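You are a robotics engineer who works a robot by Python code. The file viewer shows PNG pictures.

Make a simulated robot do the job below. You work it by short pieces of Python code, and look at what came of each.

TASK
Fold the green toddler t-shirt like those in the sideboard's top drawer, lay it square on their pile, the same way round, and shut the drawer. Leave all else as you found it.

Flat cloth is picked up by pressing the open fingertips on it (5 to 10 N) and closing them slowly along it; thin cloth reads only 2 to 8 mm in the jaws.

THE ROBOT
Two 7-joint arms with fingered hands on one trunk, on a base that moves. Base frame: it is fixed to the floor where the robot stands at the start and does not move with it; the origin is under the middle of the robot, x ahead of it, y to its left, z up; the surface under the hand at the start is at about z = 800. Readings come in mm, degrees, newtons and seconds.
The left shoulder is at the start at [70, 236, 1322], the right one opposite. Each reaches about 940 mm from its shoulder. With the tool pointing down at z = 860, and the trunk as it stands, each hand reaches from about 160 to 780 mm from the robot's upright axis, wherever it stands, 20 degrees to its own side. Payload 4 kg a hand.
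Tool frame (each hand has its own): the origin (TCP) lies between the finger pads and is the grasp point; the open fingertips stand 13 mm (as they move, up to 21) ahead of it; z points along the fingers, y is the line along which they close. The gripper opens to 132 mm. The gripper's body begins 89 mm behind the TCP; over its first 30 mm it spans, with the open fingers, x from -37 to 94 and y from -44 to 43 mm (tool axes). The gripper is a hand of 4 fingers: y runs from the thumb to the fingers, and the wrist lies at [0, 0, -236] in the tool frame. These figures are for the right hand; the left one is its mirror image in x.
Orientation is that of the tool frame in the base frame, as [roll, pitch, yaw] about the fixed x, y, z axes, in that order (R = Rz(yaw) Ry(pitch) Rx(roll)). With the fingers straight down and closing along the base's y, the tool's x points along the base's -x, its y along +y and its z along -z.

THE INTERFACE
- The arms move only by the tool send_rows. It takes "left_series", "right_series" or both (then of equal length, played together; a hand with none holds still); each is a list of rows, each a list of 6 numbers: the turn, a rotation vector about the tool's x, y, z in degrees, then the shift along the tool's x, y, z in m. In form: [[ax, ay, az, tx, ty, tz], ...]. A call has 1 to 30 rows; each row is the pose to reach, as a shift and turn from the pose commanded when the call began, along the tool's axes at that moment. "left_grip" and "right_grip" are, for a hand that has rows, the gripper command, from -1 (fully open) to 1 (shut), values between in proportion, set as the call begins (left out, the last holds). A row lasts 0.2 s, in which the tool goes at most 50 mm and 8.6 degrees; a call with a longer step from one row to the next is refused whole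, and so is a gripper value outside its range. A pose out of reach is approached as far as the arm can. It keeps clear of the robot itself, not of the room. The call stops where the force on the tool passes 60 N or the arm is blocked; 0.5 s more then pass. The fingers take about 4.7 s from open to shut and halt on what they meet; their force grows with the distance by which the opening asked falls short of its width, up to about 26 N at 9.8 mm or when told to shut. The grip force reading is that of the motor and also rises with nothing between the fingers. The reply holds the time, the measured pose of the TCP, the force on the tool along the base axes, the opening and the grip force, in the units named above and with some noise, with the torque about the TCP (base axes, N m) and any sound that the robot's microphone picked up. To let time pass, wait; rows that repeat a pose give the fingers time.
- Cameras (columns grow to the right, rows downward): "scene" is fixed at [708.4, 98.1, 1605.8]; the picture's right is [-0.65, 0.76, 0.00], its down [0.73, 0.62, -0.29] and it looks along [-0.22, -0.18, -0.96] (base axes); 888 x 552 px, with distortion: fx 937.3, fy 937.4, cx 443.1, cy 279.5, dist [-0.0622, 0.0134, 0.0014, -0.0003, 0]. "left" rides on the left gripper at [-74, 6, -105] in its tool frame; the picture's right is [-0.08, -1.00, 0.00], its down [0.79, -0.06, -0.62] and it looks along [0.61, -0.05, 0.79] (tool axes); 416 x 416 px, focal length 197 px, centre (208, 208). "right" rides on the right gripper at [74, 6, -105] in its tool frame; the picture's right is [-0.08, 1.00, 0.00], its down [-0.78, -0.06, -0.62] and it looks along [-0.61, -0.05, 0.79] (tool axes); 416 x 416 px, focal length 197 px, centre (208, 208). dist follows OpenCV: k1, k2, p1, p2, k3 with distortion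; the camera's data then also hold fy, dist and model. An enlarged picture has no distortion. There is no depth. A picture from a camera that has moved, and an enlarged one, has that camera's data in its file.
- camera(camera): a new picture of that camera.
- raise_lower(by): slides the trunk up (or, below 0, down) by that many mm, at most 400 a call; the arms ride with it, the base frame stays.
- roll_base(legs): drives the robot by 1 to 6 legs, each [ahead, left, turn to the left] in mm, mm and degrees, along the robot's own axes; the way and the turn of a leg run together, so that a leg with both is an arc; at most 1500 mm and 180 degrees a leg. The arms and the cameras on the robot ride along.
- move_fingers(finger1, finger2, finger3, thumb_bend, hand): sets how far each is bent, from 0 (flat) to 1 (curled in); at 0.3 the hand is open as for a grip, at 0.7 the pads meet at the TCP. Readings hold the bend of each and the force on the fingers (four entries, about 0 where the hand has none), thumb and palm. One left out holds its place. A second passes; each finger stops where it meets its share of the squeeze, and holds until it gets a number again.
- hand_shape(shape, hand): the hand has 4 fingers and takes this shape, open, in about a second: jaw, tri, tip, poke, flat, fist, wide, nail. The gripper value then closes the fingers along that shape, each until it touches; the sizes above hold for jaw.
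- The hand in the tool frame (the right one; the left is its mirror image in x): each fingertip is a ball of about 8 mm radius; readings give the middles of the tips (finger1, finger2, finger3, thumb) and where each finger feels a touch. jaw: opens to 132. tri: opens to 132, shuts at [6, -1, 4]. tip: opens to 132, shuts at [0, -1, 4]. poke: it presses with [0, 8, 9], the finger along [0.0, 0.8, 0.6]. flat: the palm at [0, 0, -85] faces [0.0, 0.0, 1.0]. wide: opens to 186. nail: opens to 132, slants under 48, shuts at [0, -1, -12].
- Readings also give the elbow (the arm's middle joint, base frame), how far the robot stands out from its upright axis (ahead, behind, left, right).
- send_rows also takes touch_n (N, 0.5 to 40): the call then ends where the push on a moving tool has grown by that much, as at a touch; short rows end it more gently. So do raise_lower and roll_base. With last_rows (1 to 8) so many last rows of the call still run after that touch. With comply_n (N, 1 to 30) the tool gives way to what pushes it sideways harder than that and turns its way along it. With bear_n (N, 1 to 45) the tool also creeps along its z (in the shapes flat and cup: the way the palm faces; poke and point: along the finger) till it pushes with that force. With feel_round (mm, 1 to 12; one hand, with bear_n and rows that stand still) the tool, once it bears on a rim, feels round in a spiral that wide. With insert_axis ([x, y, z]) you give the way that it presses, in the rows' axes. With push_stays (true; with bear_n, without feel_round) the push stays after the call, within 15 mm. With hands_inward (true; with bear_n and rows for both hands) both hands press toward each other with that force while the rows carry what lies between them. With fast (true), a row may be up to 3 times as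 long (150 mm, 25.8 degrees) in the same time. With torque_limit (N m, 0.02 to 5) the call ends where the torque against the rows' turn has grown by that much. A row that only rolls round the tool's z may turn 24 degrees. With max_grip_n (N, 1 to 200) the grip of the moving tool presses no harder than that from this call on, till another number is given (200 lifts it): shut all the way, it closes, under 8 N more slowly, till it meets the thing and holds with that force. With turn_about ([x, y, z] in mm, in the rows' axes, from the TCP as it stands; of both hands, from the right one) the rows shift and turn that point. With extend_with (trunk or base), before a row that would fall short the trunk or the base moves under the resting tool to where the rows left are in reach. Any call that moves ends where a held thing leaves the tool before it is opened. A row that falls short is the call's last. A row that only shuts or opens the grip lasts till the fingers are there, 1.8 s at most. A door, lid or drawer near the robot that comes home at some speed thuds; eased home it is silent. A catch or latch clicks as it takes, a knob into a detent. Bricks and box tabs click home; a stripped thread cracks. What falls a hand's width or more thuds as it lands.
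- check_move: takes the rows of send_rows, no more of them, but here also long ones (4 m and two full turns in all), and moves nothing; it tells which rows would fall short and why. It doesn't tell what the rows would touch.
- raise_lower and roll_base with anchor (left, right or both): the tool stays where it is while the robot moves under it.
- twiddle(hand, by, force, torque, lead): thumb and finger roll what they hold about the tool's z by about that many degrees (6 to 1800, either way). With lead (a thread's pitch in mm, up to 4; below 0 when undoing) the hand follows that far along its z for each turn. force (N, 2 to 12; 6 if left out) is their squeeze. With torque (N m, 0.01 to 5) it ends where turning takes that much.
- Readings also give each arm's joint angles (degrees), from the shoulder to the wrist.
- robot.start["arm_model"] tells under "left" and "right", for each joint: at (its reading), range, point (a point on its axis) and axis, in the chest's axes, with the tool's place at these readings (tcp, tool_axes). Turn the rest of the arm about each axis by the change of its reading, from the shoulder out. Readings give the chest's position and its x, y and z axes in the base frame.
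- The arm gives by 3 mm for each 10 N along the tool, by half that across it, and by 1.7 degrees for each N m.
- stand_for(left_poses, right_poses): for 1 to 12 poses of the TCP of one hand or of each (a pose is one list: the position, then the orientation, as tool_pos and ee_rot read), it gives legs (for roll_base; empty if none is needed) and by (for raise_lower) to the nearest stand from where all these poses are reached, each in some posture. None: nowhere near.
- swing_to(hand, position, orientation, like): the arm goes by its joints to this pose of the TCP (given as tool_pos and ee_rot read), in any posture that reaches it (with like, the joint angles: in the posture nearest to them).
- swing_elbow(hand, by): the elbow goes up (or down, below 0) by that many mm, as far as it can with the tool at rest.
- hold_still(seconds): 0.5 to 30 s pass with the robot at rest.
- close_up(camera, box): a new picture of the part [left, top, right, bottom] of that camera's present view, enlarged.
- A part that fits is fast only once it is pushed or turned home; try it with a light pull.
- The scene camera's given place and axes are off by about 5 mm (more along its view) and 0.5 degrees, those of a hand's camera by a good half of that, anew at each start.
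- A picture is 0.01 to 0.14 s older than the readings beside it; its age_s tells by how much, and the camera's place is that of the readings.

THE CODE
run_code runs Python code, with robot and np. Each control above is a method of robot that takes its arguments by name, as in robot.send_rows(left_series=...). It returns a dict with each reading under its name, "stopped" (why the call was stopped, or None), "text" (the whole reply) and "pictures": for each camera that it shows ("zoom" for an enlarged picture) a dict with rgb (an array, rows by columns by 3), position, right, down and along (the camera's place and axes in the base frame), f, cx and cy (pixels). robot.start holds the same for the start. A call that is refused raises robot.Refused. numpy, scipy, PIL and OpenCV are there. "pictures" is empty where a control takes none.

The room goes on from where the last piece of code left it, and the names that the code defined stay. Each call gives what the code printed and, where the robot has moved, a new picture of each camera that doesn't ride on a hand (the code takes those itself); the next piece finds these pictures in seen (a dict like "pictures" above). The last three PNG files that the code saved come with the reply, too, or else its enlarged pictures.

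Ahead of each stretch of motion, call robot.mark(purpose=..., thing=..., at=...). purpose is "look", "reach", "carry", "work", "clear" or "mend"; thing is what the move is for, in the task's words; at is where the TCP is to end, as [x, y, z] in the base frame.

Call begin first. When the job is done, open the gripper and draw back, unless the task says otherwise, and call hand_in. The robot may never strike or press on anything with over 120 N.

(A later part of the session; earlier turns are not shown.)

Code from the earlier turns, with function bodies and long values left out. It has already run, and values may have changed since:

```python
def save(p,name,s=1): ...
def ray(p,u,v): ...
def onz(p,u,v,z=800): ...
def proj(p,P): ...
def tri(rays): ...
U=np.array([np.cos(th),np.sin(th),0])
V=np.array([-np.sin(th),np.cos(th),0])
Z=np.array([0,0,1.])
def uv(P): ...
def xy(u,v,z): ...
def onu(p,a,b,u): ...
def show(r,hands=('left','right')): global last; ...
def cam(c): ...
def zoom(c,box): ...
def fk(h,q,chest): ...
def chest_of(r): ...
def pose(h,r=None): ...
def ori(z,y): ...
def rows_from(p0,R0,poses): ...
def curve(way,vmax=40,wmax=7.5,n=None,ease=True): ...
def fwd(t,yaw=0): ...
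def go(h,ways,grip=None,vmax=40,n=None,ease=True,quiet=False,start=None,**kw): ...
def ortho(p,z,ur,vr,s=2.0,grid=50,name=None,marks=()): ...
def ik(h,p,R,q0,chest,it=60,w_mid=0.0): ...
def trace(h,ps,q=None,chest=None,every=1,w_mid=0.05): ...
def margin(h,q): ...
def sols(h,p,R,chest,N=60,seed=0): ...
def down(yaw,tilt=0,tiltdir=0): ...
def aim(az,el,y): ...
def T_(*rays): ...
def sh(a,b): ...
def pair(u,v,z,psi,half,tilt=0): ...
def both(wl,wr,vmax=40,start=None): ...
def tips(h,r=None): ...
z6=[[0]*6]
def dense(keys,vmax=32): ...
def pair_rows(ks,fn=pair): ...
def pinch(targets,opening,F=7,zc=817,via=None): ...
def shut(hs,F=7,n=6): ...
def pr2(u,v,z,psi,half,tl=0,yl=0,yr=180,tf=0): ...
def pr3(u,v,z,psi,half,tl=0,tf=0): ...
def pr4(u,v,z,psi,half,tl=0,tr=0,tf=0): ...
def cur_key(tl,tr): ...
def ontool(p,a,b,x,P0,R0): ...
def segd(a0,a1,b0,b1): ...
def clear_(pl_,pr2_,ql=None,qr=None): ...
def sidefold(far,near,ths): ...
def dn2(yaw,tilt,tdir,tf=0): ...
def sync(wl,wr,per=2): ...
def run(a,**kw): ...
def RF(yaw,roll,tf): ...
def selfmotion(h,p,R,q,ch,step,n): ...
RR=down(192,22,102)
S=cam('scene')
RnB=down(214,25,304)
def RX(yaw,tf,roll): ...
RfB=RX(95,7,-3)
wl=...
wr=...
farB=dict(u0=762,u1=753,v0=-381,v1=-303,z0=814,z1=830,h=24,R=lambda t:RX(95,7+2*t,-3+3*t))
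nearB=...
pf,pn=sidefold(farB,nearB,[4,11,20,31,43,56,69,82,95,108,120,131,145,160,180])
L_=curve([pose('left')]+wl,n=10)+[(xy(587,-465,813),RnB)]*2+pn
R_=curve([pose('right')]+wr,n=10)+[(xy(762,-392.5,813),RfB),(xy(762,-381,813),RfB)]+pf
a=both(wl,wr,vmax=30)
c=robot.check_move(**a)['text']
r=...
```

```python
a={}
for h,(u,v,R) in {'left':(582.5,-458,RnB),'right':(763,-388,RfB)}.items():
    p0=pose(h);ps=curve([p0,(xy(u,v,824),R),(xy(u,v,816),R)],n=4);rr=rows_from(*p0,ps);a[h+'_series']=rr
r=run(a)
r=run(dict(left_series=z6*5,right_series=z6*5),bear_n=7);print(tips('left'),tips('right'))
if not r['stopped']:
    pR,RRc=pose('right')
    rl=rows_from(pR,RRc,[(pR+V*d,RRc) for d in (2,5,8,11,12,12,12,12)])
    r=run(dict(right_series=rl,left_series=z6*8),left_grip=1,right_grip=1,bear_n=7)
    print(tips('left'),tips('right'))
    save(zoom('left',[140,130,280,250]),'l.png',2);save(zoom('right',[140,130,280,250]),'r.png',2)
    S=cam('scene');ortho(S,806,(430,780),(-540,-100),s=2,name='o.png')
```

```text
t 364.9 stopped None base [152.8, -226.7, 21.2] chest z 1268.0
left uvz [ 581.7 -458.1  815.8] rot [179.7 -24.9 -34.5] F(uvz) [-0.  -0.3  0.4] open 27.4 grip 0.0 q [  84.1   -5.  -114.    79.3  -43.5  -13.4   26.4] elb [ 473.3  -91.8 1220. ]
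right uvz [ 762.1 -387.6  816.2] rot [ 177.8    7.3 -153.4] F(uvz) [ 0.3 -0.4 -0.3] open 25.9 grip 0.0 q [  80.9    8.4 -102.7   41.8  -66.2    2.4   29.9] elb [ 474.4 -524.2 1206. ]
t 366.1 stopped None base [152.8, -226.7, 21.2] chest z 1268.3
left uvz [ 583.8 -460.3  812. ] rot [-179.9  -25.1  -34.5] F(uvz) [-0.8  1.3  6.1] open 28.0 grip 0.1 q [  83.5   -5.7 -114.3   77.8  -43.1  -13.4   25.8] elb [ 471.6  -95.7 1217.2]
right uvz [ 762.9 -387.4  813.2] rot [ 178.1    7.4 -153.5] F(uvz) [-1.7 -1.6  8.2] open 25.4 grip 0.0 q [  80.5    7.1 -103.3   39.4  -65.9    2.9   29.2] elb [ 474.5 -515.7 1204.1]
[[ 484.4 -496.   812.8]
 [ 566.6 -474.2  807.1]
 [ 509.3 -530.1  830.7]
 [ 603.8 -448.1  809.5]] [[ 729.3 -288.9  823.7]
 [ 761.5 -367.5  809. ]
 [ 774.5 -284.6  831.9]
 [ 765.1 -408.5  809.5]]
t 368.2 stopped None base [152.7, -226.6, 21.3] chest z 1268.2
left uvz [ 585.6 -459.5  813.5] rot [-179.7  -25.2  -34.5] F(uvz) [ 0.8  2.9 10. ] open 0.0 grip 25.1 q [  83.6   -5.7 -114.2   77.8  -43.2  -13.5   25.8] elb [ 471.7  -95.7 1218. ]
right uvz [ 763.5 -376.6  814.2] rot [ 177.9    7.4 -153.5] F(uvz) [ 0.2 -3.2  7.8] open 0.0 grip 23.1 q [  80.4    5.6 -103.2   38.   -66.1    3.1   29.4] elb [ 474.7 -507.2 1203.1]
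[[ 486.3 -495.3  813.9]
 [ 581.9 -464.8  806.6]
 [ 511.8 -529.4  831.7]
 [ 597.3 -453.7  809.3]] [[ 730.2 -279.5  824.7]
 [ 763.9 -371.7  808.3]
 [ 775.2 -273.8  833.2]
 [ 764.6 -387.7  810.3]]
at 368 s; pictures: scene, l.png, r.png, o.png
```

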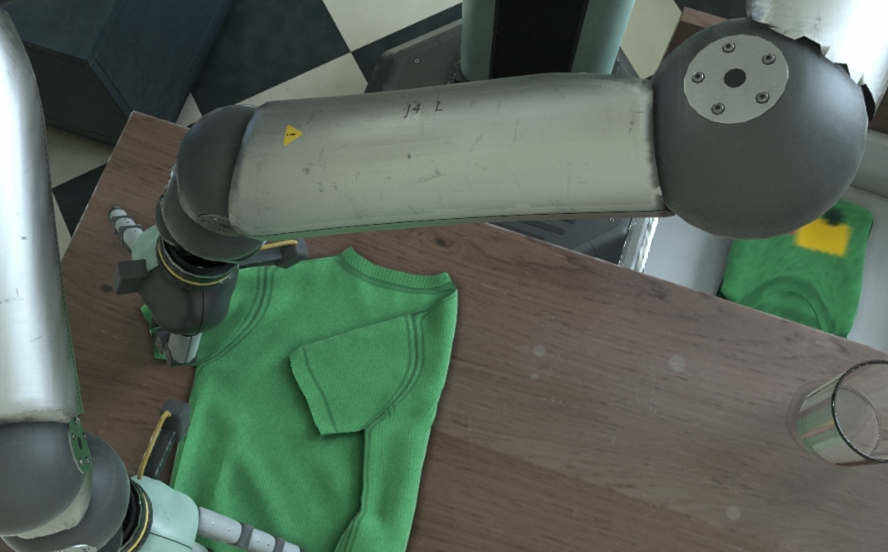

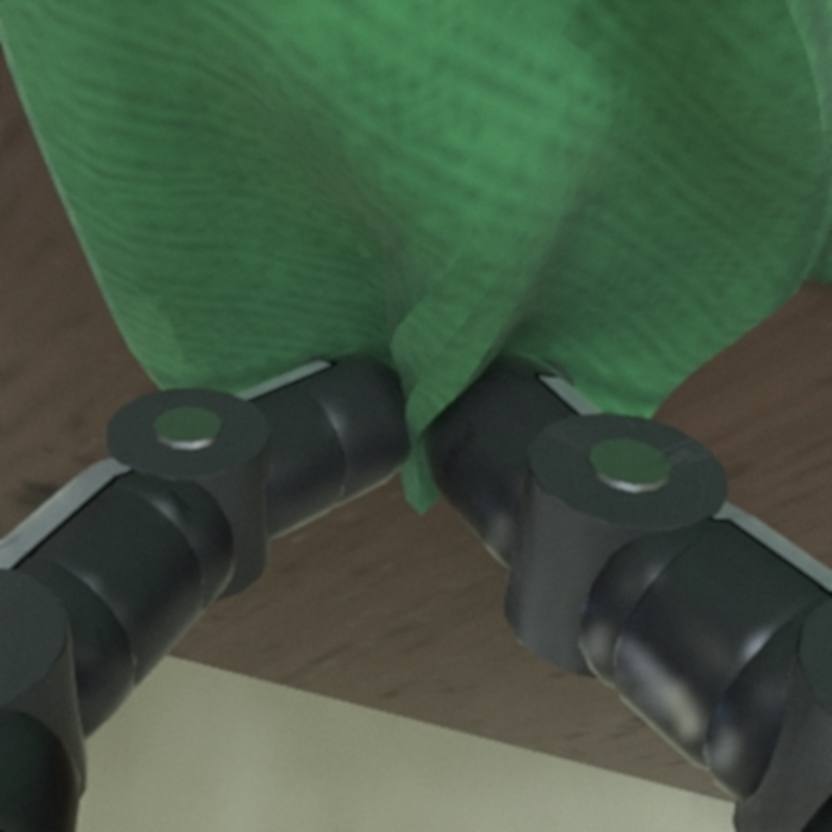

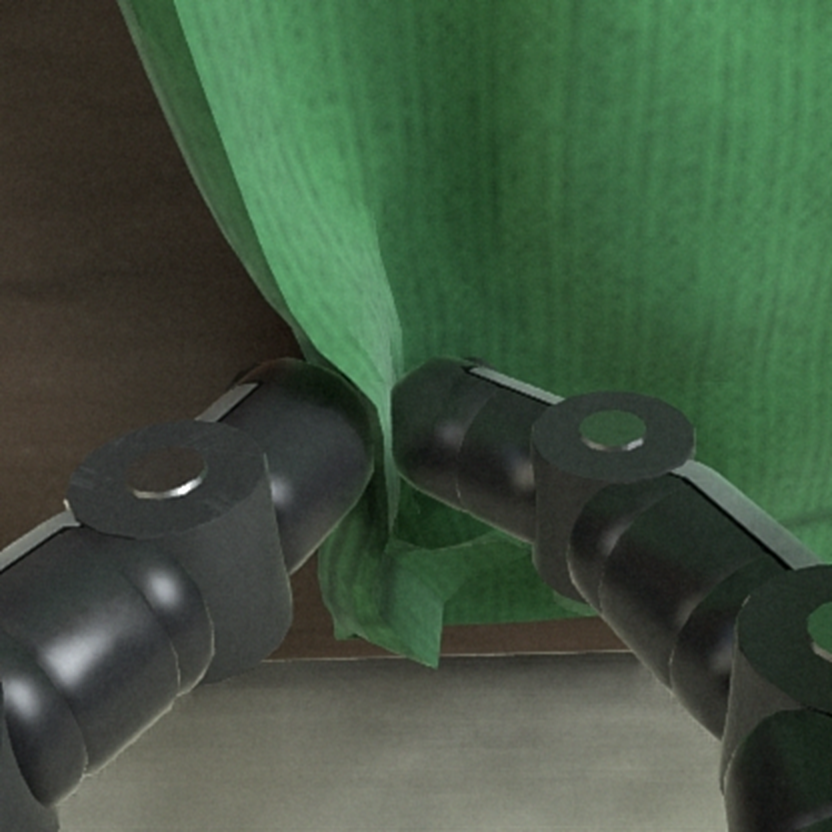

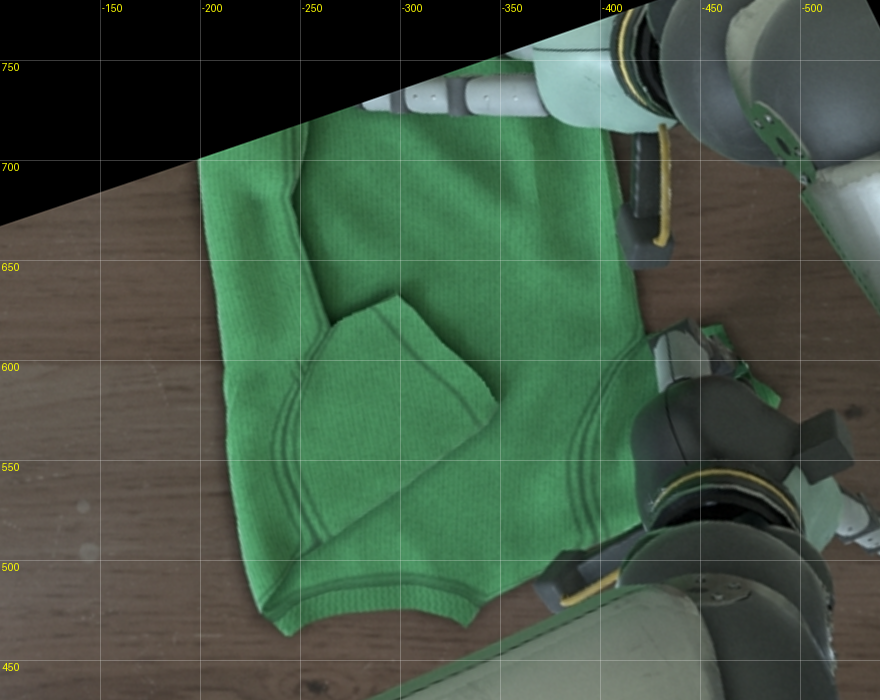

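```python
farB=dict(u0=763.5,u1=757,v0=-377,v1=-303,z0=814,z1=829,h=22,R=lambda t:RX(95,7-1*t,-3-6*t))
nearB=dict(u0=585.5,u1=571,v0=-459.5,v1=-296,z0=815,z1=836,h=56,R=lambda t:down(214-49*t*t*(3-2*t),25+17*min(1,1.6*t),304-49*t*t))
pf,pn=sidefold(farB,nearB,[4,11,20,31,43,56,69,82,95,108,120,131,141,149,154])
a=dict(left_series=rows_from(*pose('left'),pn),right_series=rows_from(*pose('right'),pf))
c=robot.check_move(**a)['text'];print(c[:100])
if c.startswith('every'):
    robot.mark(purpose='work',thing='second side fold of the green t-shirt',at=xy(571,-296,836).tolist())
    r=run(a)
    pl=cam('left');pr_=cam('right');save(pl,'l.png',2)
    ortho(pr_,807,(640,830),(-420,-170),s=3,name='o2.png')
    S=cam('scene');ortho(S,807,(430,780),(-500,-100),s=2,name='o.png')
```

```text
every row is in reach
left fingertips at the last pose, as now bent (base frame): [[541.0, -71.0, 83
t 372.5 stopped None base [152.8, -226.7, 21.3] chest z 1266.8
left uvz [ 573.2 -306.3  853.3] rot [-171.2  -41.2  -84.4] F(uvz) [ 0.3 -0.4  0.1] open 0.0 grip 11.7 q [  89.9   27.8 -123.6   96.5  -17.9   13.2  -31.4] elb [ 452.8  106.  1248.9]
right uvz [ 757.  -304.9  832.1] rot [ 172.1    6.4 -153.6] F(uvz) [ 0.1 -1.  -0.2] open 0.0 grip 11.4 q [ 81.    0.6 -99.8  35.4 -67.1   6.1  31. ] elb [ 475.  -476.1 1207.1]
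at 373 s; pictures: scene, l.png, o2.png, o.png
```

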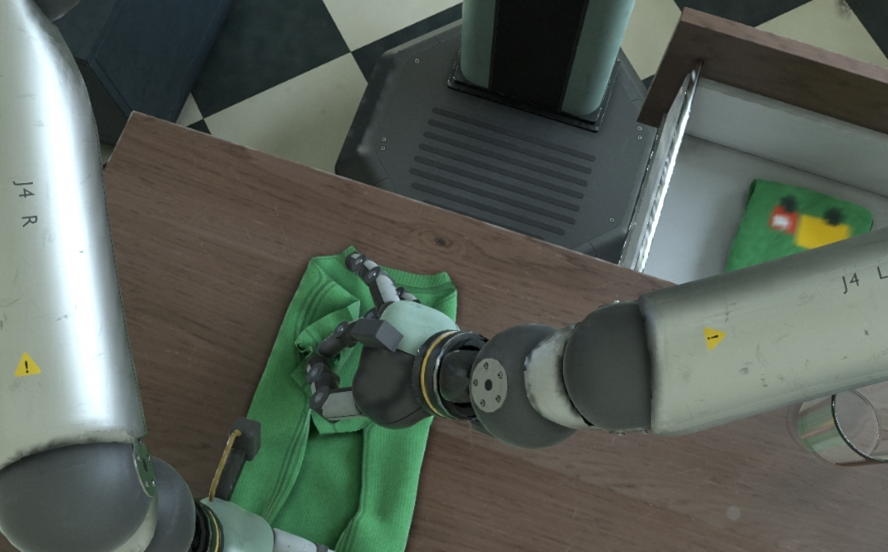

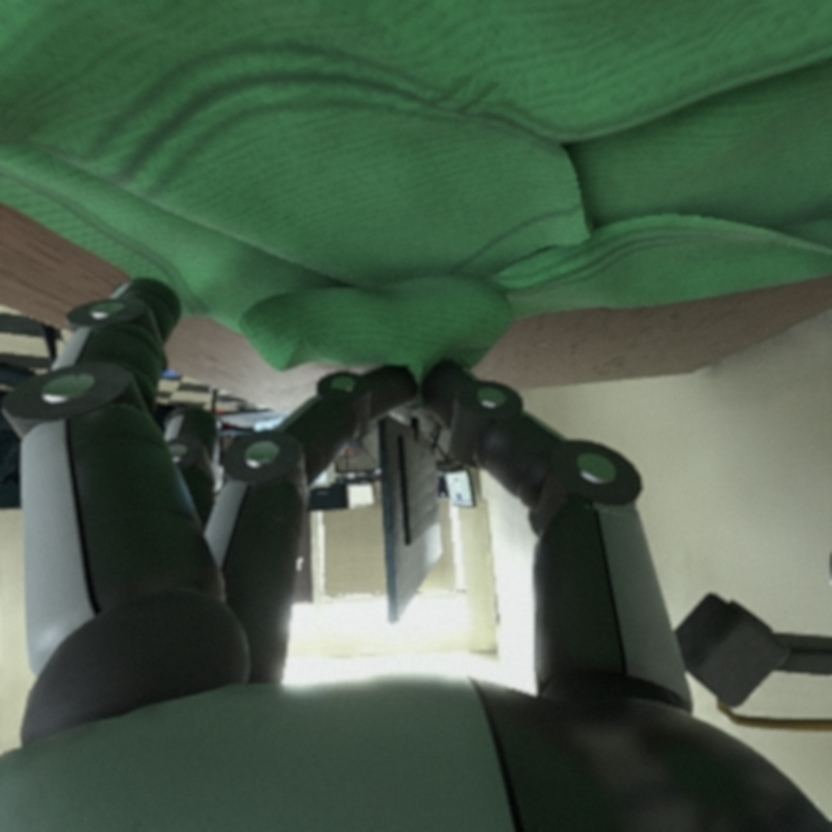

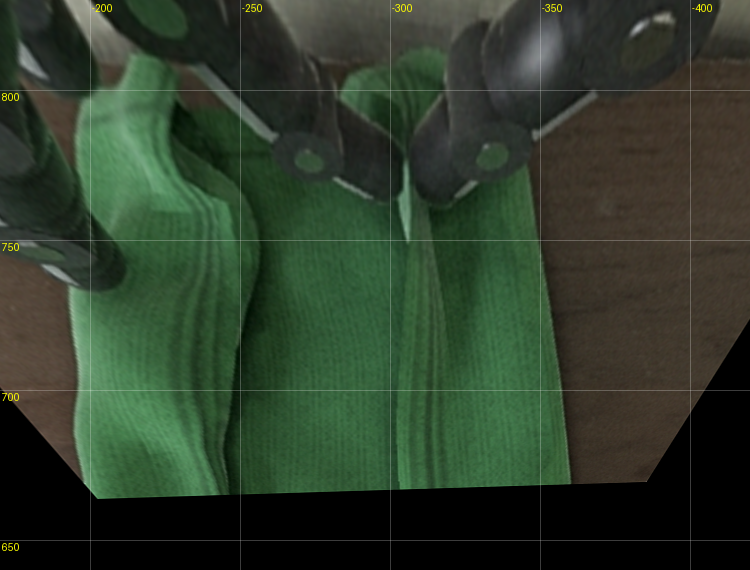

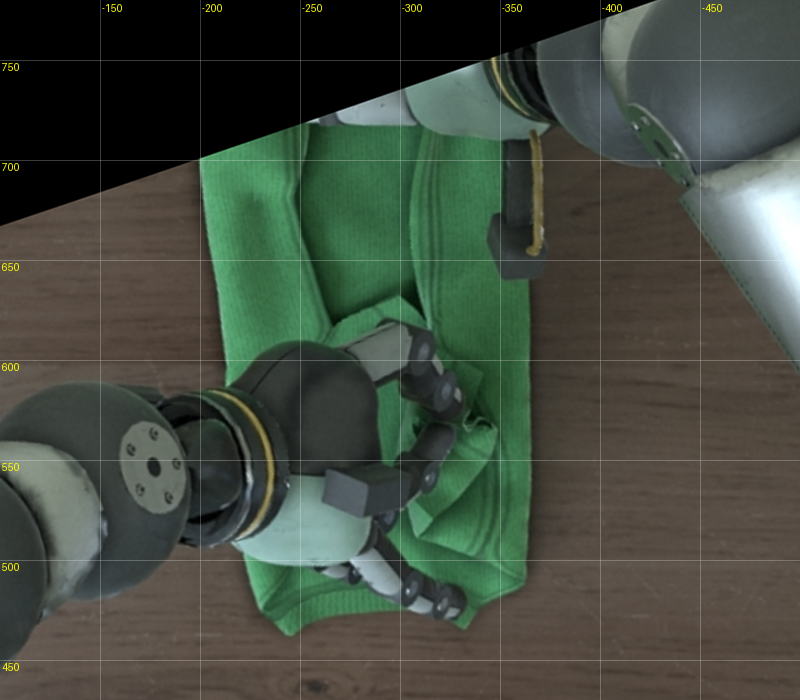

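```python
pL,RLc=pose('left')
r=run(both([(xy(572,-301,852),down(166,46,256))],[(xy(757,-294,828),RX(95,6,-9))],vmax=6))
if not r['stopped']:
    robot.mark(purpose='clear',thing='green t-shirt',at=xy(565,-200,900).tolist())
    pL,RLc=pose('left');pR,RRc=pose('right')
    wl=[(pL,RLc),(pL+V*2,RLc),(pL+V*10+Z*3,RLc),(pL+V*35+Z*20,down(168,36,258)),(pL+V*75+Z*40,down(172,24,262))]
    wr=[(pR+V*3,RRc),(pR+V*10,RRc),(pR+V*20+Z*3,RRc),(pR+V*24+Z*22-U*3,RRc),(pR+V*0+Z*55-U*22,RX(105,6,-9))]
    pl_,pr2_=sync(wl,wr,2.2)
    a=dict(left_series=rows_from(pL,RLc,pl_),right_series=rows_from(pR,RRc,pr2_))
    c=robot.check_move(**a)['text'];print(c[:100])
    if c.startswith('every'):
        r=run(a,left_grip=1-30/66,right_grip=1-28/66)
        pl=cam('left');pr_=cam('right');save(pl,'l.png',2);save(pr_,'r.png',2)
        S=cam('scene');ortho(S,807,(430,780),(-500,-100),s=2,name='o.png')
```

```text
t 373.8 stopped None base [152.8, -226.7, 21.3] chest z 1266.8
left uvz [ 571.8 -300.8  852.1] rot [-179.8  -45.9  -82.7] F(uvz) [ 0.1 -0.6 -0.1] open 0.0 grip 11.2 q [  88.1   26.6 -123.2   89.   -18.4   27.2  -32.5] elb [ 454.9   99.9 1239. ]
right uvz [ 756.6 -295.   827.7] rot [ 171.4    7.1 -153.7] F(uvz) [ 0.2 -1.2 -0.2] open 0.0 grip 11.6 q [ 80.3   0.4 -99.2  35.9 -65.9   5.2  31.6] elb [ 473.6 -474.5 1204. ]
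every row is in reach
left fingertips at the last pose, as now bent (base frame): [[535.0, 0.0, 879.
t 378.0 stopped None base [152.8, -226.7, 21.2] chest z 1266.6
left uvz [ 570.8 -225.8  891.9] rot [-179.9  -24.3  -76.4] F(uvz) [ 0.2 -0.3  0. ] open 30.8 grip 0.0 q [ 104.2   28.1 -127.   102.8  -35.3   15.2  -21.2] elb [ 446.8  109.6 1327. ]
right uvz [ 734.9 -294.8  883.7] rot [ 173.     8.  -143.4] F(uvz) [ 0.1 -0.9 -0.4] open 29.2 grip 0.1 q [ 85.3   7.5 -96.   53.1 -71.2   2.2  30.1] elb [ 478.9 -518.5 1235. ]
at 378 s; pictures: scene, l.png, r.png, o.png
```

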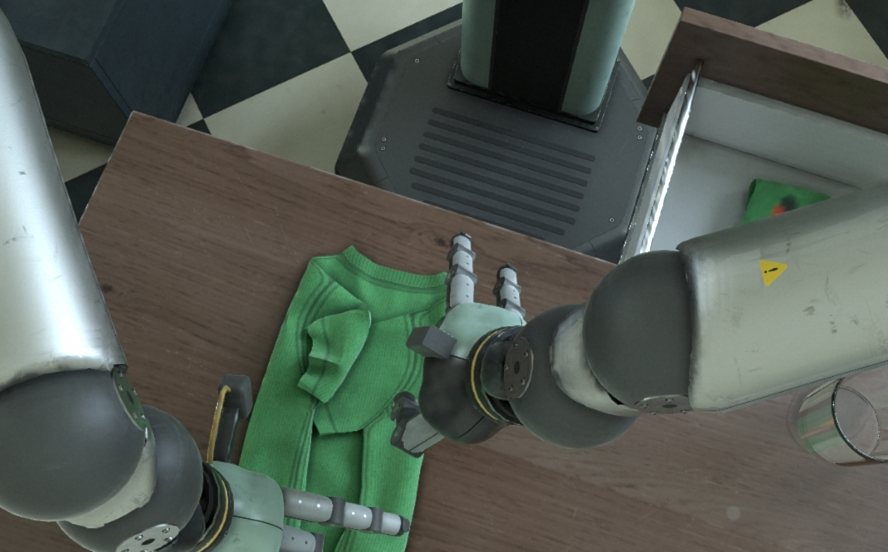

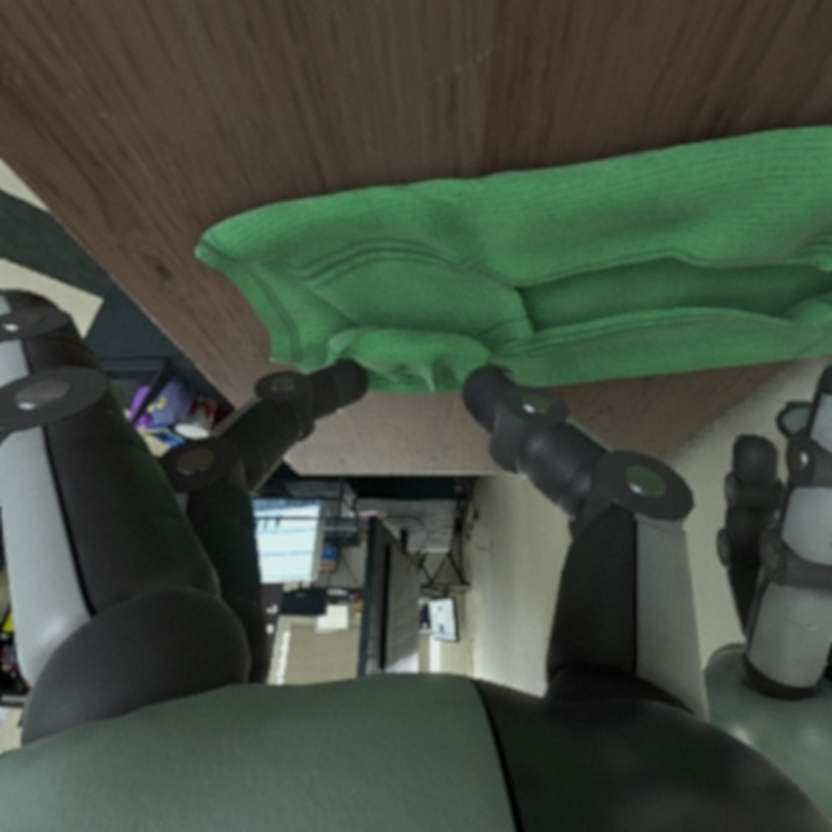

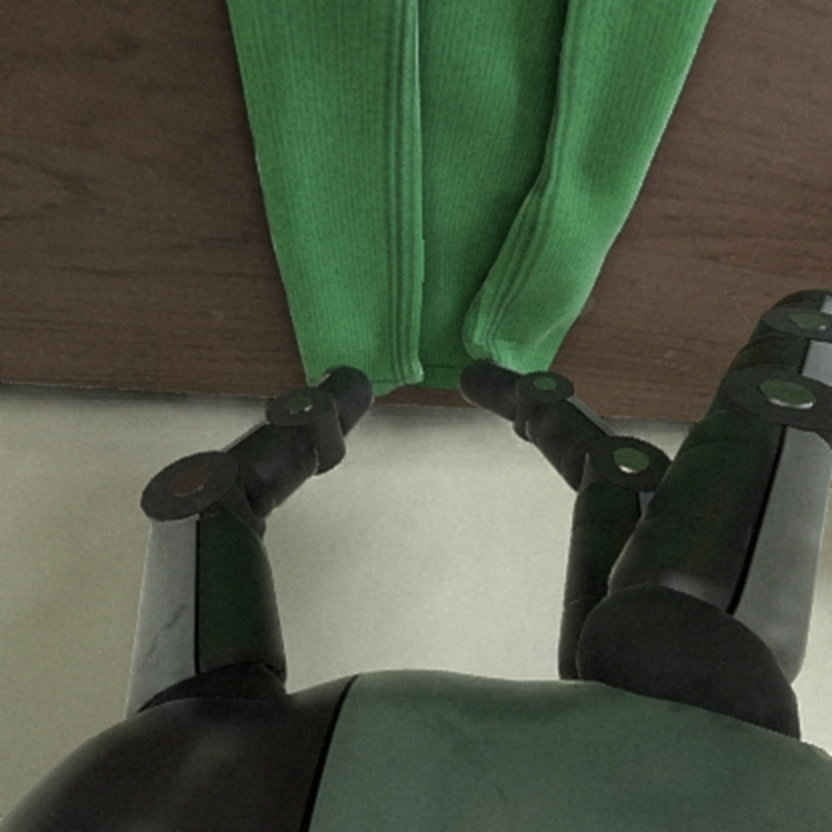

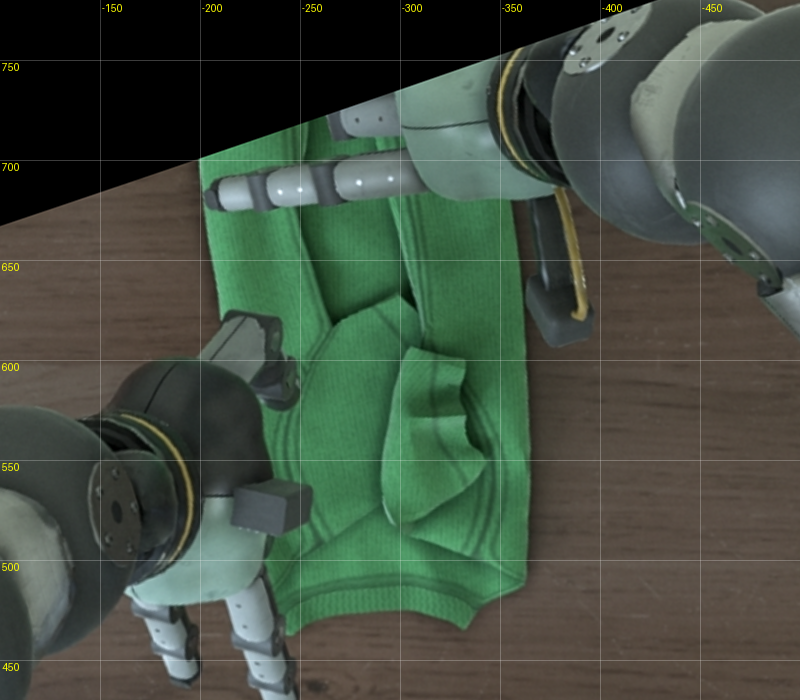

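```python
robot.mark(purpose='reach',thing='shoulders of the folded strip',at=xy(520,-238,816).tolist())
RL=down(180,8,270);RR=down(180,8,90)
wl=[(xy(540,-228,875),down(177,14,267)),(xy(521,-237,845),RL),(xy(520,-238,827),RL)]
wr=[(xy(640,-365,890),RX(145,3,-9)),(xy(535,-356,858),RR),(xy(520,-352,828),RR)]
a=both(wl,wr,vmax=30);c=robot.check_move(**a)['text'];print(c[:100])
if c.startswith('every'):
    r=run(a,left_grip=1-34/66,right_grip=1-33/66)
    if not r['stopped']:
        a={}
        for h,(u,v,R) in {'left':(520,-238,RL),'right':(520,-352,RR)}.items():
            rr=rows_from(*pose(h),curve([pose(h),(xy(u,v,818),R)],n=2));a[h+'_series']=rr+[rr[-1]]*3
        r=run(a,bear_n=3);print(tips('left'),tips('right'))
        pl=cam('left');pr_=cam('right');save(pl,'l.png',2);save(pr_,'r.png',2)
        S=cam('scene');ortho(S,807,(380,780),(-500,-100),s=2,name='o.png')
```

```text
every row is in reach
left fingertips at the last pose, as now bent (base frame): [[468.0, -45.0, 83
t 381.8 stopped None base [152.8, -226.7, 21.2] chest z 1265.6
left uvz [ 521.3 -236.9  826.8] rot [179.8  -7.9 -68.9] F(uvz) [ 0.3 -0.6  0.2] open 34.3 grip 0.0 q [ 100.5   14.1 -128.6  105.3  -44.9    1.3   -2.1] elb [ 474.2   28.8 1309. ]
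right uvz [ 520.6 -352.   827.6] rot [180.    7.8 -68.5] F(uvz) [-0.2 -1.2  0.5] open 33.6 grip 0.0 q [  85.1   30.1 -107.2  107.   -64.6   -8.   -15.5] elb [ 444.7 -652.1 1229.9]
t 383.3 stopped None base [152.8, -226.7, 21.3] chest z 1265.7
left uvz [ 518.9 -239.4  814.5] rot [179.9  -7.9 -68.4] F(uvz) [0.2 0.3 3. ] open 34.6 grip 0.1 q [  98.8   13.5 -128.9  104.2  -44.4    0.1   -2. ] elb [ 476.    25.1 1299. ]
right uvz [ 520.  -351.   815.7] rot [179.8   8.3 -68.5] F(uvz) [ 0.  -1.5  2. ] open 34.0 grip 0.2 q [  83.7   30.1 -107.6  105.8  -63.2   -8.5  -16.8] elb [ 443.7 -651.8 1222.2]
[[ 417.3 -215.3  822.5]
 [ 493.9 -240.2  809.7]
 [ 417.  -260.7  829.2]
 [ 545.5 -239.1  809.8]] [[ 418.8 -375.4  823.8]
 [ 495.9 -351.   810.7]
 [ 420.4 -329.9  828.7]
 [ 545.9 -350.9  811.9]]
at 383 s; pictures: scene, l.png, r.png, o.png
```

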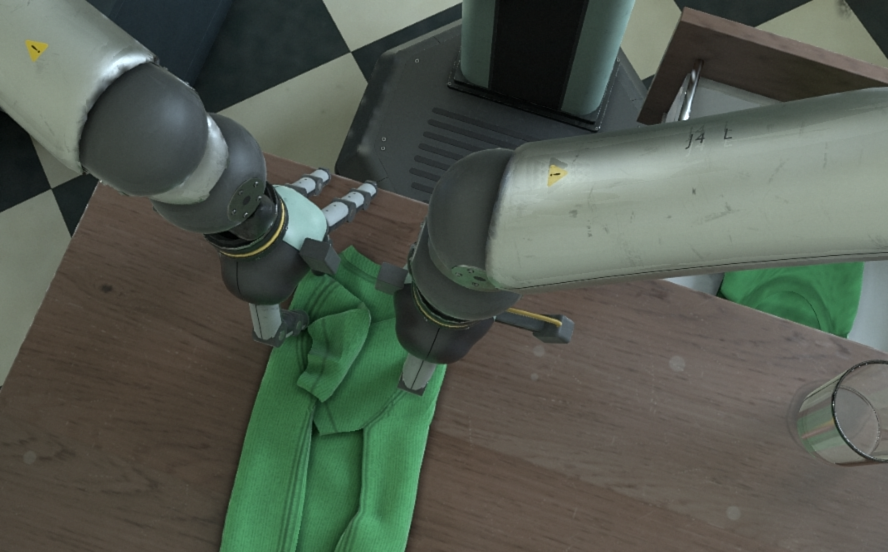

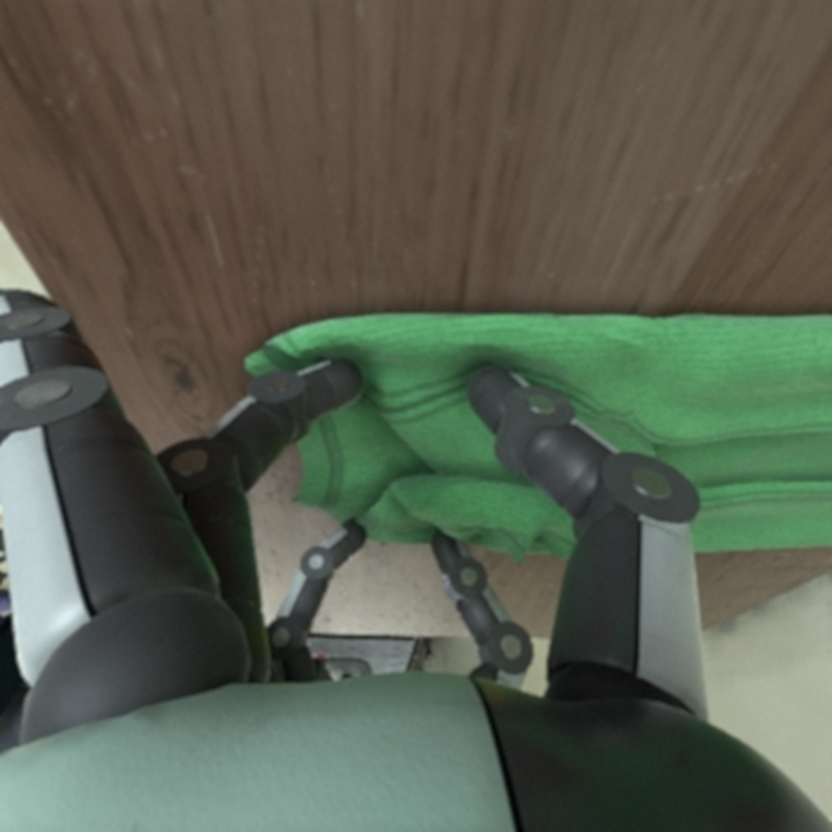

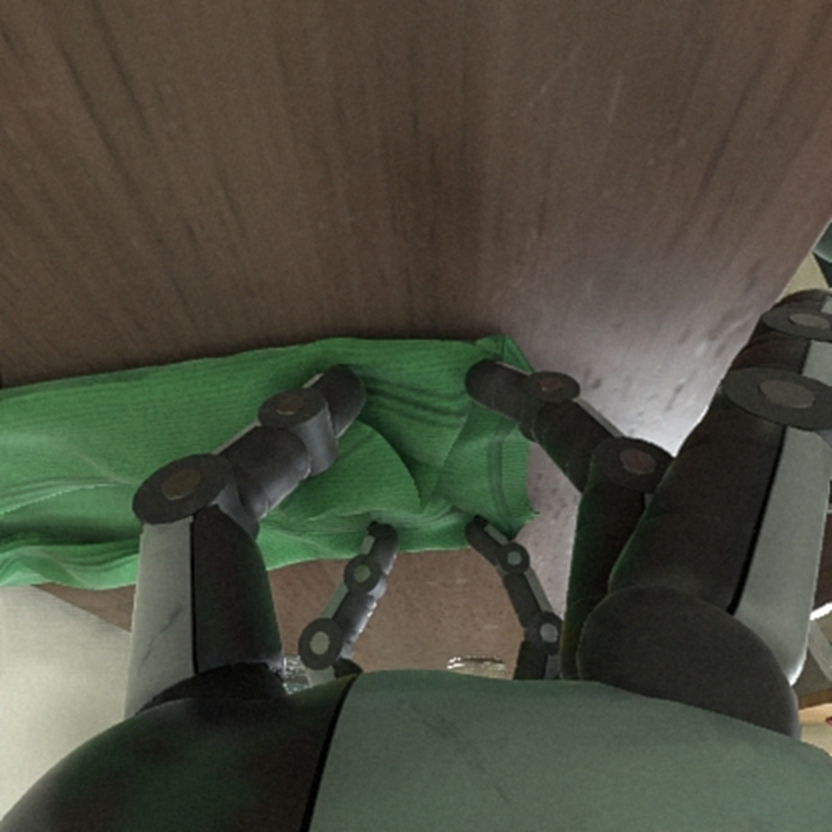

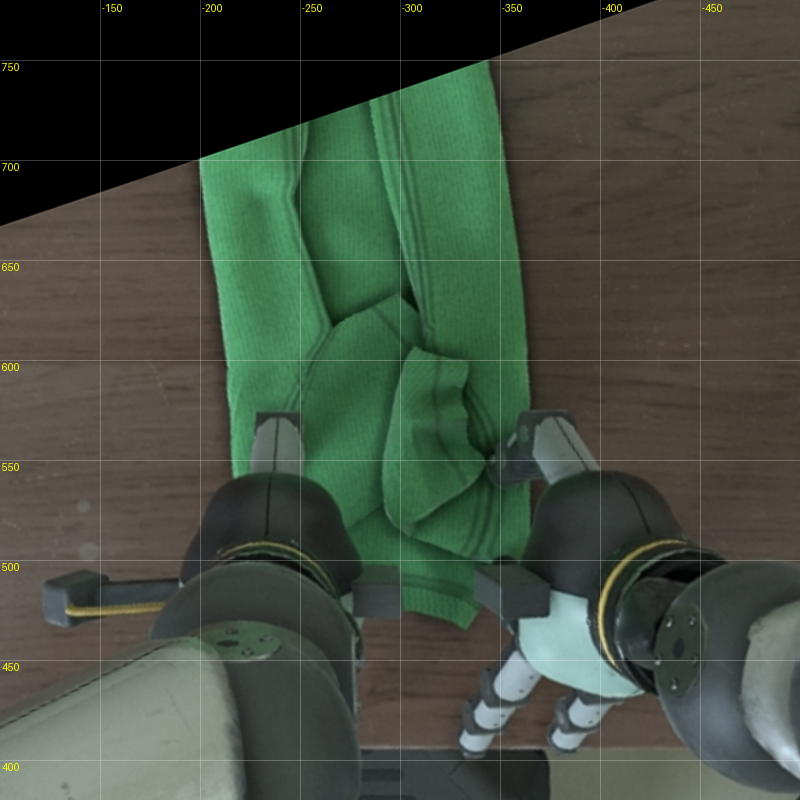

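```python
robot.mark(purpose='work',thing='folded strip of the green t-shirt',at=xy(469,-220,815).tolist())
pL,RLc=pose('left');pR,RRc=pose('right')
a=both([(pL-U*49+V*19,RLc)],[(pR-U*52+V*19,RRc)],vmax=12)
r=run(a,bear_n=3)
if not r['stopped']:
    robot.mark(purpose='reach',thing='hem corners of the folded strip',at=xy(722,-212,816).tolist())
    pL,RLc=pose('left');pR,RRc=pose('right')
    wl=[(pL+Z*9,RLc),(pL+Z*32+U*6,RLc),(xy(600,-205,885),RL),(xy(715,-205,868),RL)]
    wr=[(pR+Z*9,RRc),(pR+Z*32+U*6,RRc),(xy(600,-335,885),RR),(xy(715,-330,868),RR)]
    a=both(wl,wr,vmax=30);c=robot.check_move(**a)['text'];print(c[:100])
    if c.startswith('every'):
        r=run(a,left_grip=1-38/66,right_grip=1-38/66)
        pl=cam('left');pr_=cam('right')
        ortho(pl,807,(600,800),(-370,-160),s=3.5,name='o2.png');ortho(pr_,807,(600,800),(-370,-160),s=3.5,name='o3.png')
        S=cam('scene');ortho(S,807,(380,780),(-500,-100),s=2,name='o.png')
```

```text
t 385.2 stopped None base [152.8, -226.7, 21.2] chest z 1265.7
left uvz [ 471.4 -220.8  814.4] rot [-179.8   -8.1  -68.5] F(uvz) [ 1.5 -1.1  4.9] open 33.8 grip 0.0 q [  98.9   17.3 -129.4  114.3  -44.8   -6.9    1.3] elb [ 470.9   47.5 1298.9]
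right uvz [ 468.  -332.4  815.9] rot [179.9   8.3 -68.5] F(uvz) [ 0.8 -1.2  2.3] open 33.4 grip 0.0 q [  82.    29.  -107.4  114.2  -64.7  -14.    -8.4] elb [ 445.1 -645.9 1212.1]
every row is in reach
left fingertips at the last pose, as now bent (base frame): [[636.0, 56.0, 874
t 388.7 stopped None base [152.8, -226.7, 21.3] chest z 1265.7
left uvz [ 713.7 -204.1  865.1] rot [-180.    -8.   -68.4] F(uvz) [ 0.1 -0.4  0. ] open 38.2 grip 0.0 q [  97.     7.4 -126.6   62.   -52.8   26.1  -28.4] elb [ 480.8  -12.2 1289.9]
right uvz [ 714.6 -330.9  867.5] rot [179.8   7.9 -68.7] F(uvz) [-0.2 -1.3  0.2] open 37.0 grip 0.1 q [  90.3    8.9 -111.    55.9  -66.3   16.9  -39.8] elb [ 479.5 -528.4 1257.1]
at 389 s; pictures: scene, o2.png, o3.png, o.png
```

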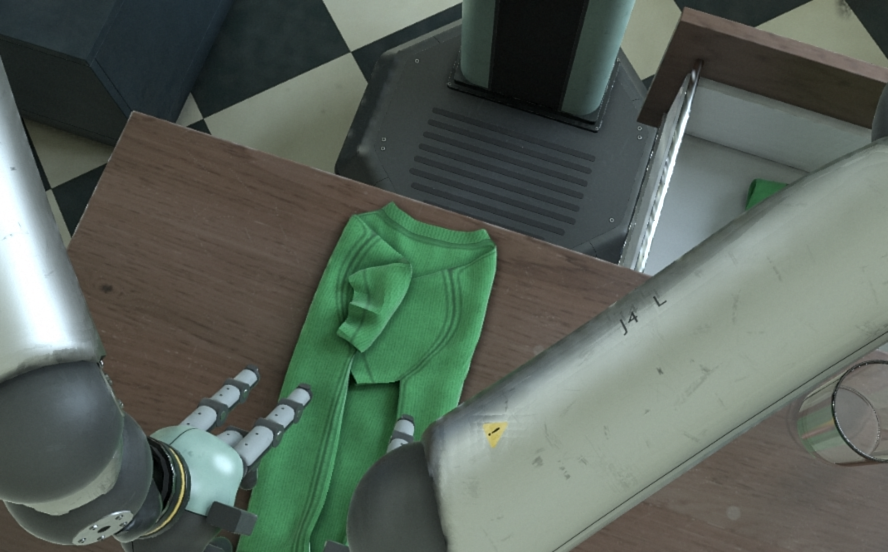

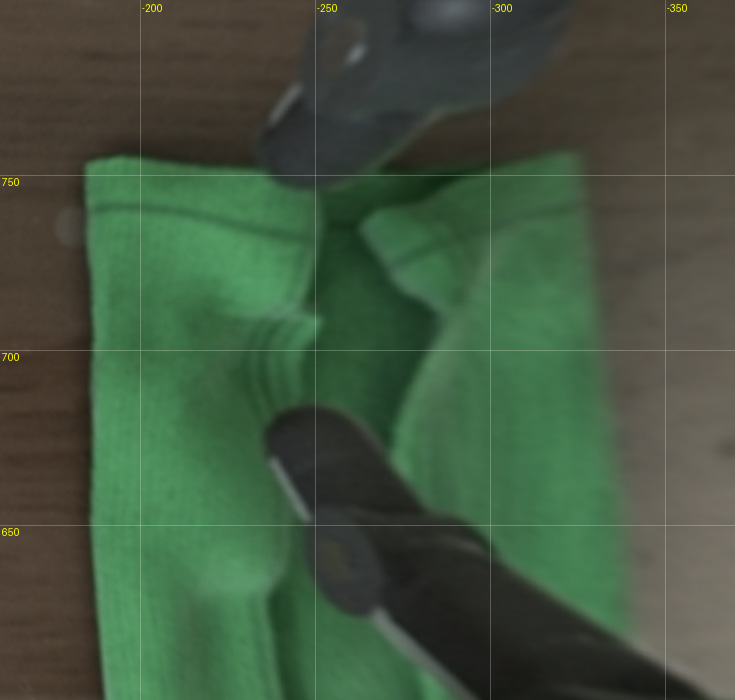

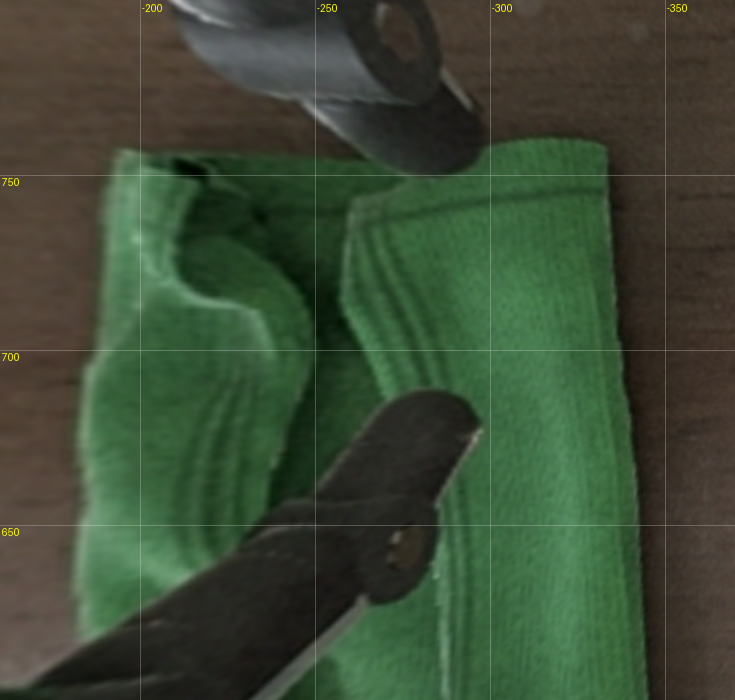

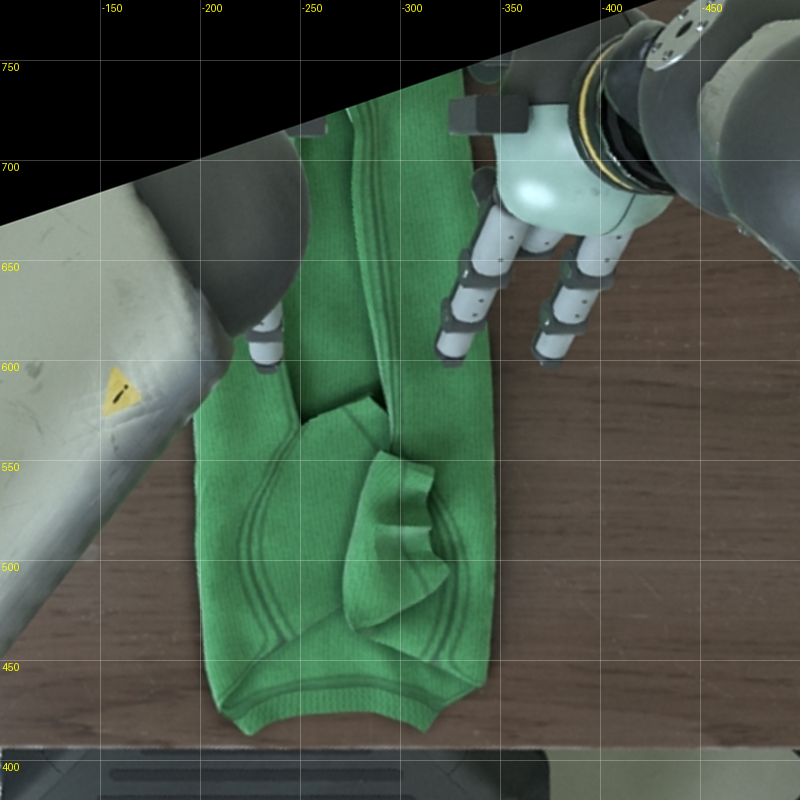

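```python
def hemkeys(ths):
    ks=[]
    for th in ths:
        t=th/180;s=(1-np.cos(np.radians(th)))/2
        u=724+(462-724)*s;z=816+(838-816)*t+110*np.sin(np.radians(th))
        ks.append((u,-259.5-13*s,z,90,54.5,9,9,30*t**1.5))
    return ks
RL=down(180,9,270);RR=down(180,9,90)
wl=[(xy(732,-205,842),RL),(xy(735.5,-205,827),RL)];wr=[(xy(734,-315,842),RR),(xy(737.5,-314,827),RR)]
pp=[pr4(*k) for k in hemkeys([4,11,20,31,43,56,69,82,95,108,120,131,141,152,165,180])]
L_=curve([pose('left')]+wl,n=4)+[(xy(735.5,-205,815),RL)]+[p[0] for p in pp]
R_=curve([pose('right')]+wr,n=4)+[(xy(737.5,-314,815),RR)]+[p[1] for p in pp]
c=robot.check_move(left_series=rows_from(*pose('left'),L_),right_series=rows_from(*pose('right'),R_))['text'];print(c[:700])
if c.startswith('every'):
    robot.mark(purpose='reach',thing='hem corners of the folded strip',at=xy(735,-205,816).tolist())
    r=run(both(wl,wr,vmax=14),left_grip=1-24/66,right_grip=1-24/66)
    print(tips('left'),tips('right'))
    pl=cam('left');pr_=cam('right')
    ortho(pl,805,(660,800),(-290,-160),s=4.5,name='o2.png',marks=[t[:2] for t in tips('left')]);ortho(pr_,805,(660,800),(-360,-230),s=4.5,name='o3.png',marks=[t[:2] for t in tips('right')])
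```

```text
every row is in reach
left fingertips at the last pose, as now bent (base frame): [[415.0, -44.0, 795.0], [489.0, -42.0, 821.0], [427.0, -88.0, 802.0], [535.0, -25.0, 850.0]]
right fingertips at the last pose, as now bent (base frame): [[473.0, -191.0, 792.0], [530.0, -142.0, 819.0], [455.0, -149.0, 798.0], [573.0, -125.0, 848.0]]
t 391.1 stopped None base [152.8, -226.7, 21.3] chest z 1267.4
left uvz [ 735.8 -204.9  827.6] rot [-179.9   -8.8  -69. ] F(uvz) [-0.1 -0.3  0.1] open 24.4 grip 0.1 q [  90.     2.8 -127.    47.9  -52.7   28.9  -35.3] elb [ 481.2  -40.4 1247.9]
right uvz [ 737.6 -314.   828. ] rot [-179.6    8.9  -68.6] F(uvz) [-0.  -1.2  0.3] open 23.6 grip 0.1 q [  85.2    0.2 -115.8   39.   -62.4   22.5  -44.9] elb [ 477.4 -475.9 1225.1]
[[ 634.3 -179.7  834.9]
 [ 716.8 -205.8  822.8]
 [ 632.8 -224.7  843.4]
 [ 756.4 -205.6  824.8]] [[ 634.6 -338.6  835.8]
 [ 718.4 -312.8  822.1]
 [ 635.1 -293.2  844.2]
 [ 758.2 -314.6  825.2]]
at 391 s; pictures: scene, o2.png, o3.png
```

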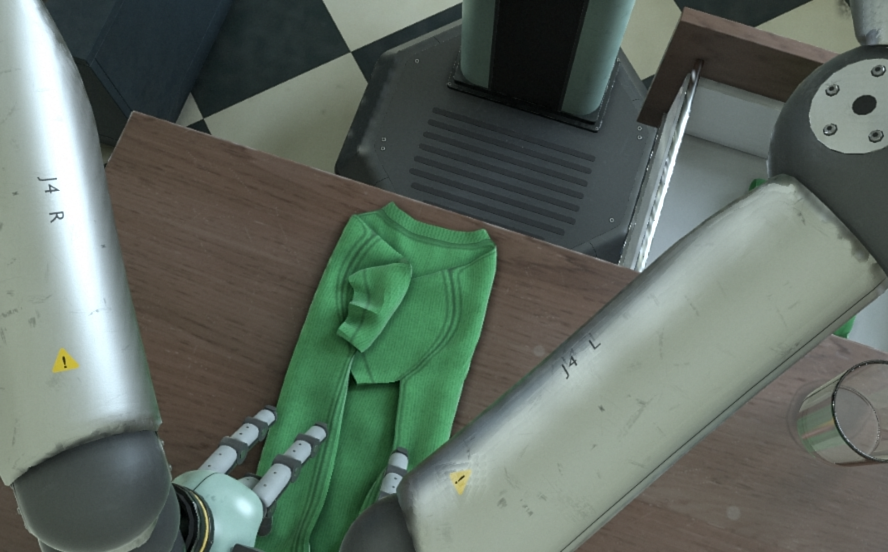

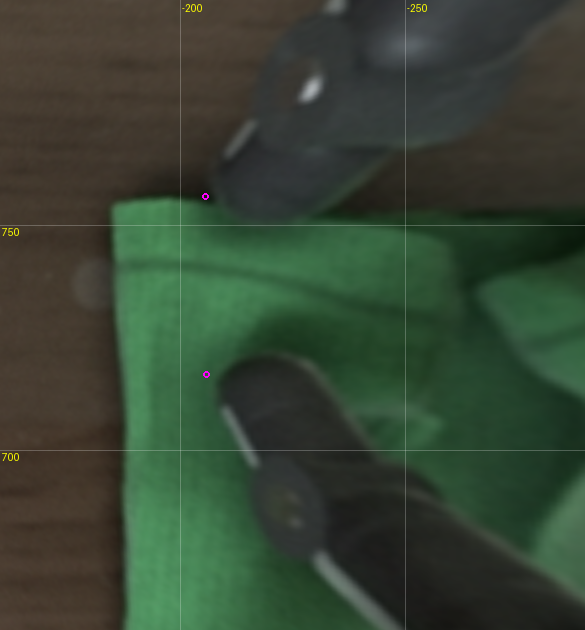

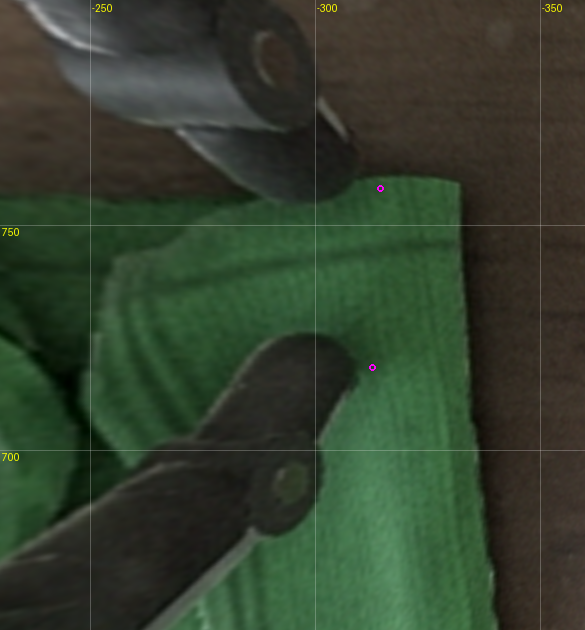

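```python
RL3=dn2(180,9,270,-3);RR3=dn2(180,9,90,-3)
a={}
for h,(u,v,R) in {'left':(732.5,-205,RL3),'right':(736,-314,RR3)}.items():
    rr=rows_from(*pose(h),curve([pose(h),(xy(u,v,818),R)],n=3));a[h+'_series']=rr+[rr[-1]]*4
c=robot.check_move(**a)['text'];print(c[:60])
if c.startswith('every'):
    r=run(a,bear_n=7);print(tips('left'),tips('right'))
    if not r['stopped']:
        a={}
        for h in ('left','right'):
            p_,R_=pose(h);a[h+'_series']=rows_from(p_,R_,[(p_-U*d,R_) for d in (2,5,8,11,12,12,12,12)])
        r=run(a,left_grip=1,right_grip=1,bear_n=7)
        print(tips('left'),tips('right'))
        save(zoom('left',[140,130,280,270]),'l.png',2);save(zoom('right',[140,130,280,270]),'r.png',2)
        S=cam('scene');ortho(S,807,(380,780),(-500,-100),s=2,name='o.png')
```

```text
every row is in reach
left fingertips at the last pose, as n
t 393.0 stopped None base [152.8, -226.6, 21.3] chest z 1267.4
left uvz [ 734.1 -206.3  813.2] rot [177.   -9.2 -68. ] F(uvz) [0.4 1.2 8.1] open 22.1 grip 0.1 q [  86.7   -1.9 -131.1   37.8  -53.    36.7  -37. ] elb [ 477.   -67.7 1226.9]
right uvz [ 737.8 -312.2  814.7] rot [177.    9.  -69.1] F(uvz) [ 0.6 -1.3  7.5] open 24.1 grip 0.1 q [  81.8   -9.5 -129.5   21.1  -60.8   39.9  -46.6] elb [ 464.  -422.3 1198.9]
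[[ 633.2 -182.4  824.9]
 [ 713.  -207.9  808.1]
 [ 632.4 -226.9  834.7]
 [ 755.3 -207.1  807.8]] [[ 635.5 -336.9  828.4]
 [ 717.7 -311.   811.2]
 [ 636.5 -291.6  836.9]
 [ 758.3 -312.8  810.7]]
t 395.1 stopped None base [152.8, -226.7, 21.2] chest z 1267.4
left uvz [ 721.5 -206.7  813.6] rot [176.9  -9.3 -68. ] F(uvz) [ 2.3 -0.6  6.7] open 0.0 grip 26.0 q [  88.     1.5 -127.7   44.9  -53.6   32.   -35.9] elb [ 480.3  -48.7 1236.1]
right uvz [ 725.6 -312.5  815.1] rot [176.9   9.  -69.1] F(uvz) [ 1.1 -1.4  6.9] open 0.0 grip 26.0 q [  82.7   -3.9 -117.6   30.4  -65.    27.8  -48.6] elb [ 471.6 -452.2 1209.1]
[[ 630.7 -183.8  817.4]
 [ 716.5 -207.4  808.6]
 [ 631.9 -229.8  824.3]
 [ 732.7 -207.   808. ]] [[ 632.7 -336.3  820.5]
 [ 718.  -311.8  809.3]
 [ 633.5 -290.1  827.2]
 [ 735.1 -311.4  810.2]]
at 395 s; pictures: scene, l.png, r.png, o.png
```

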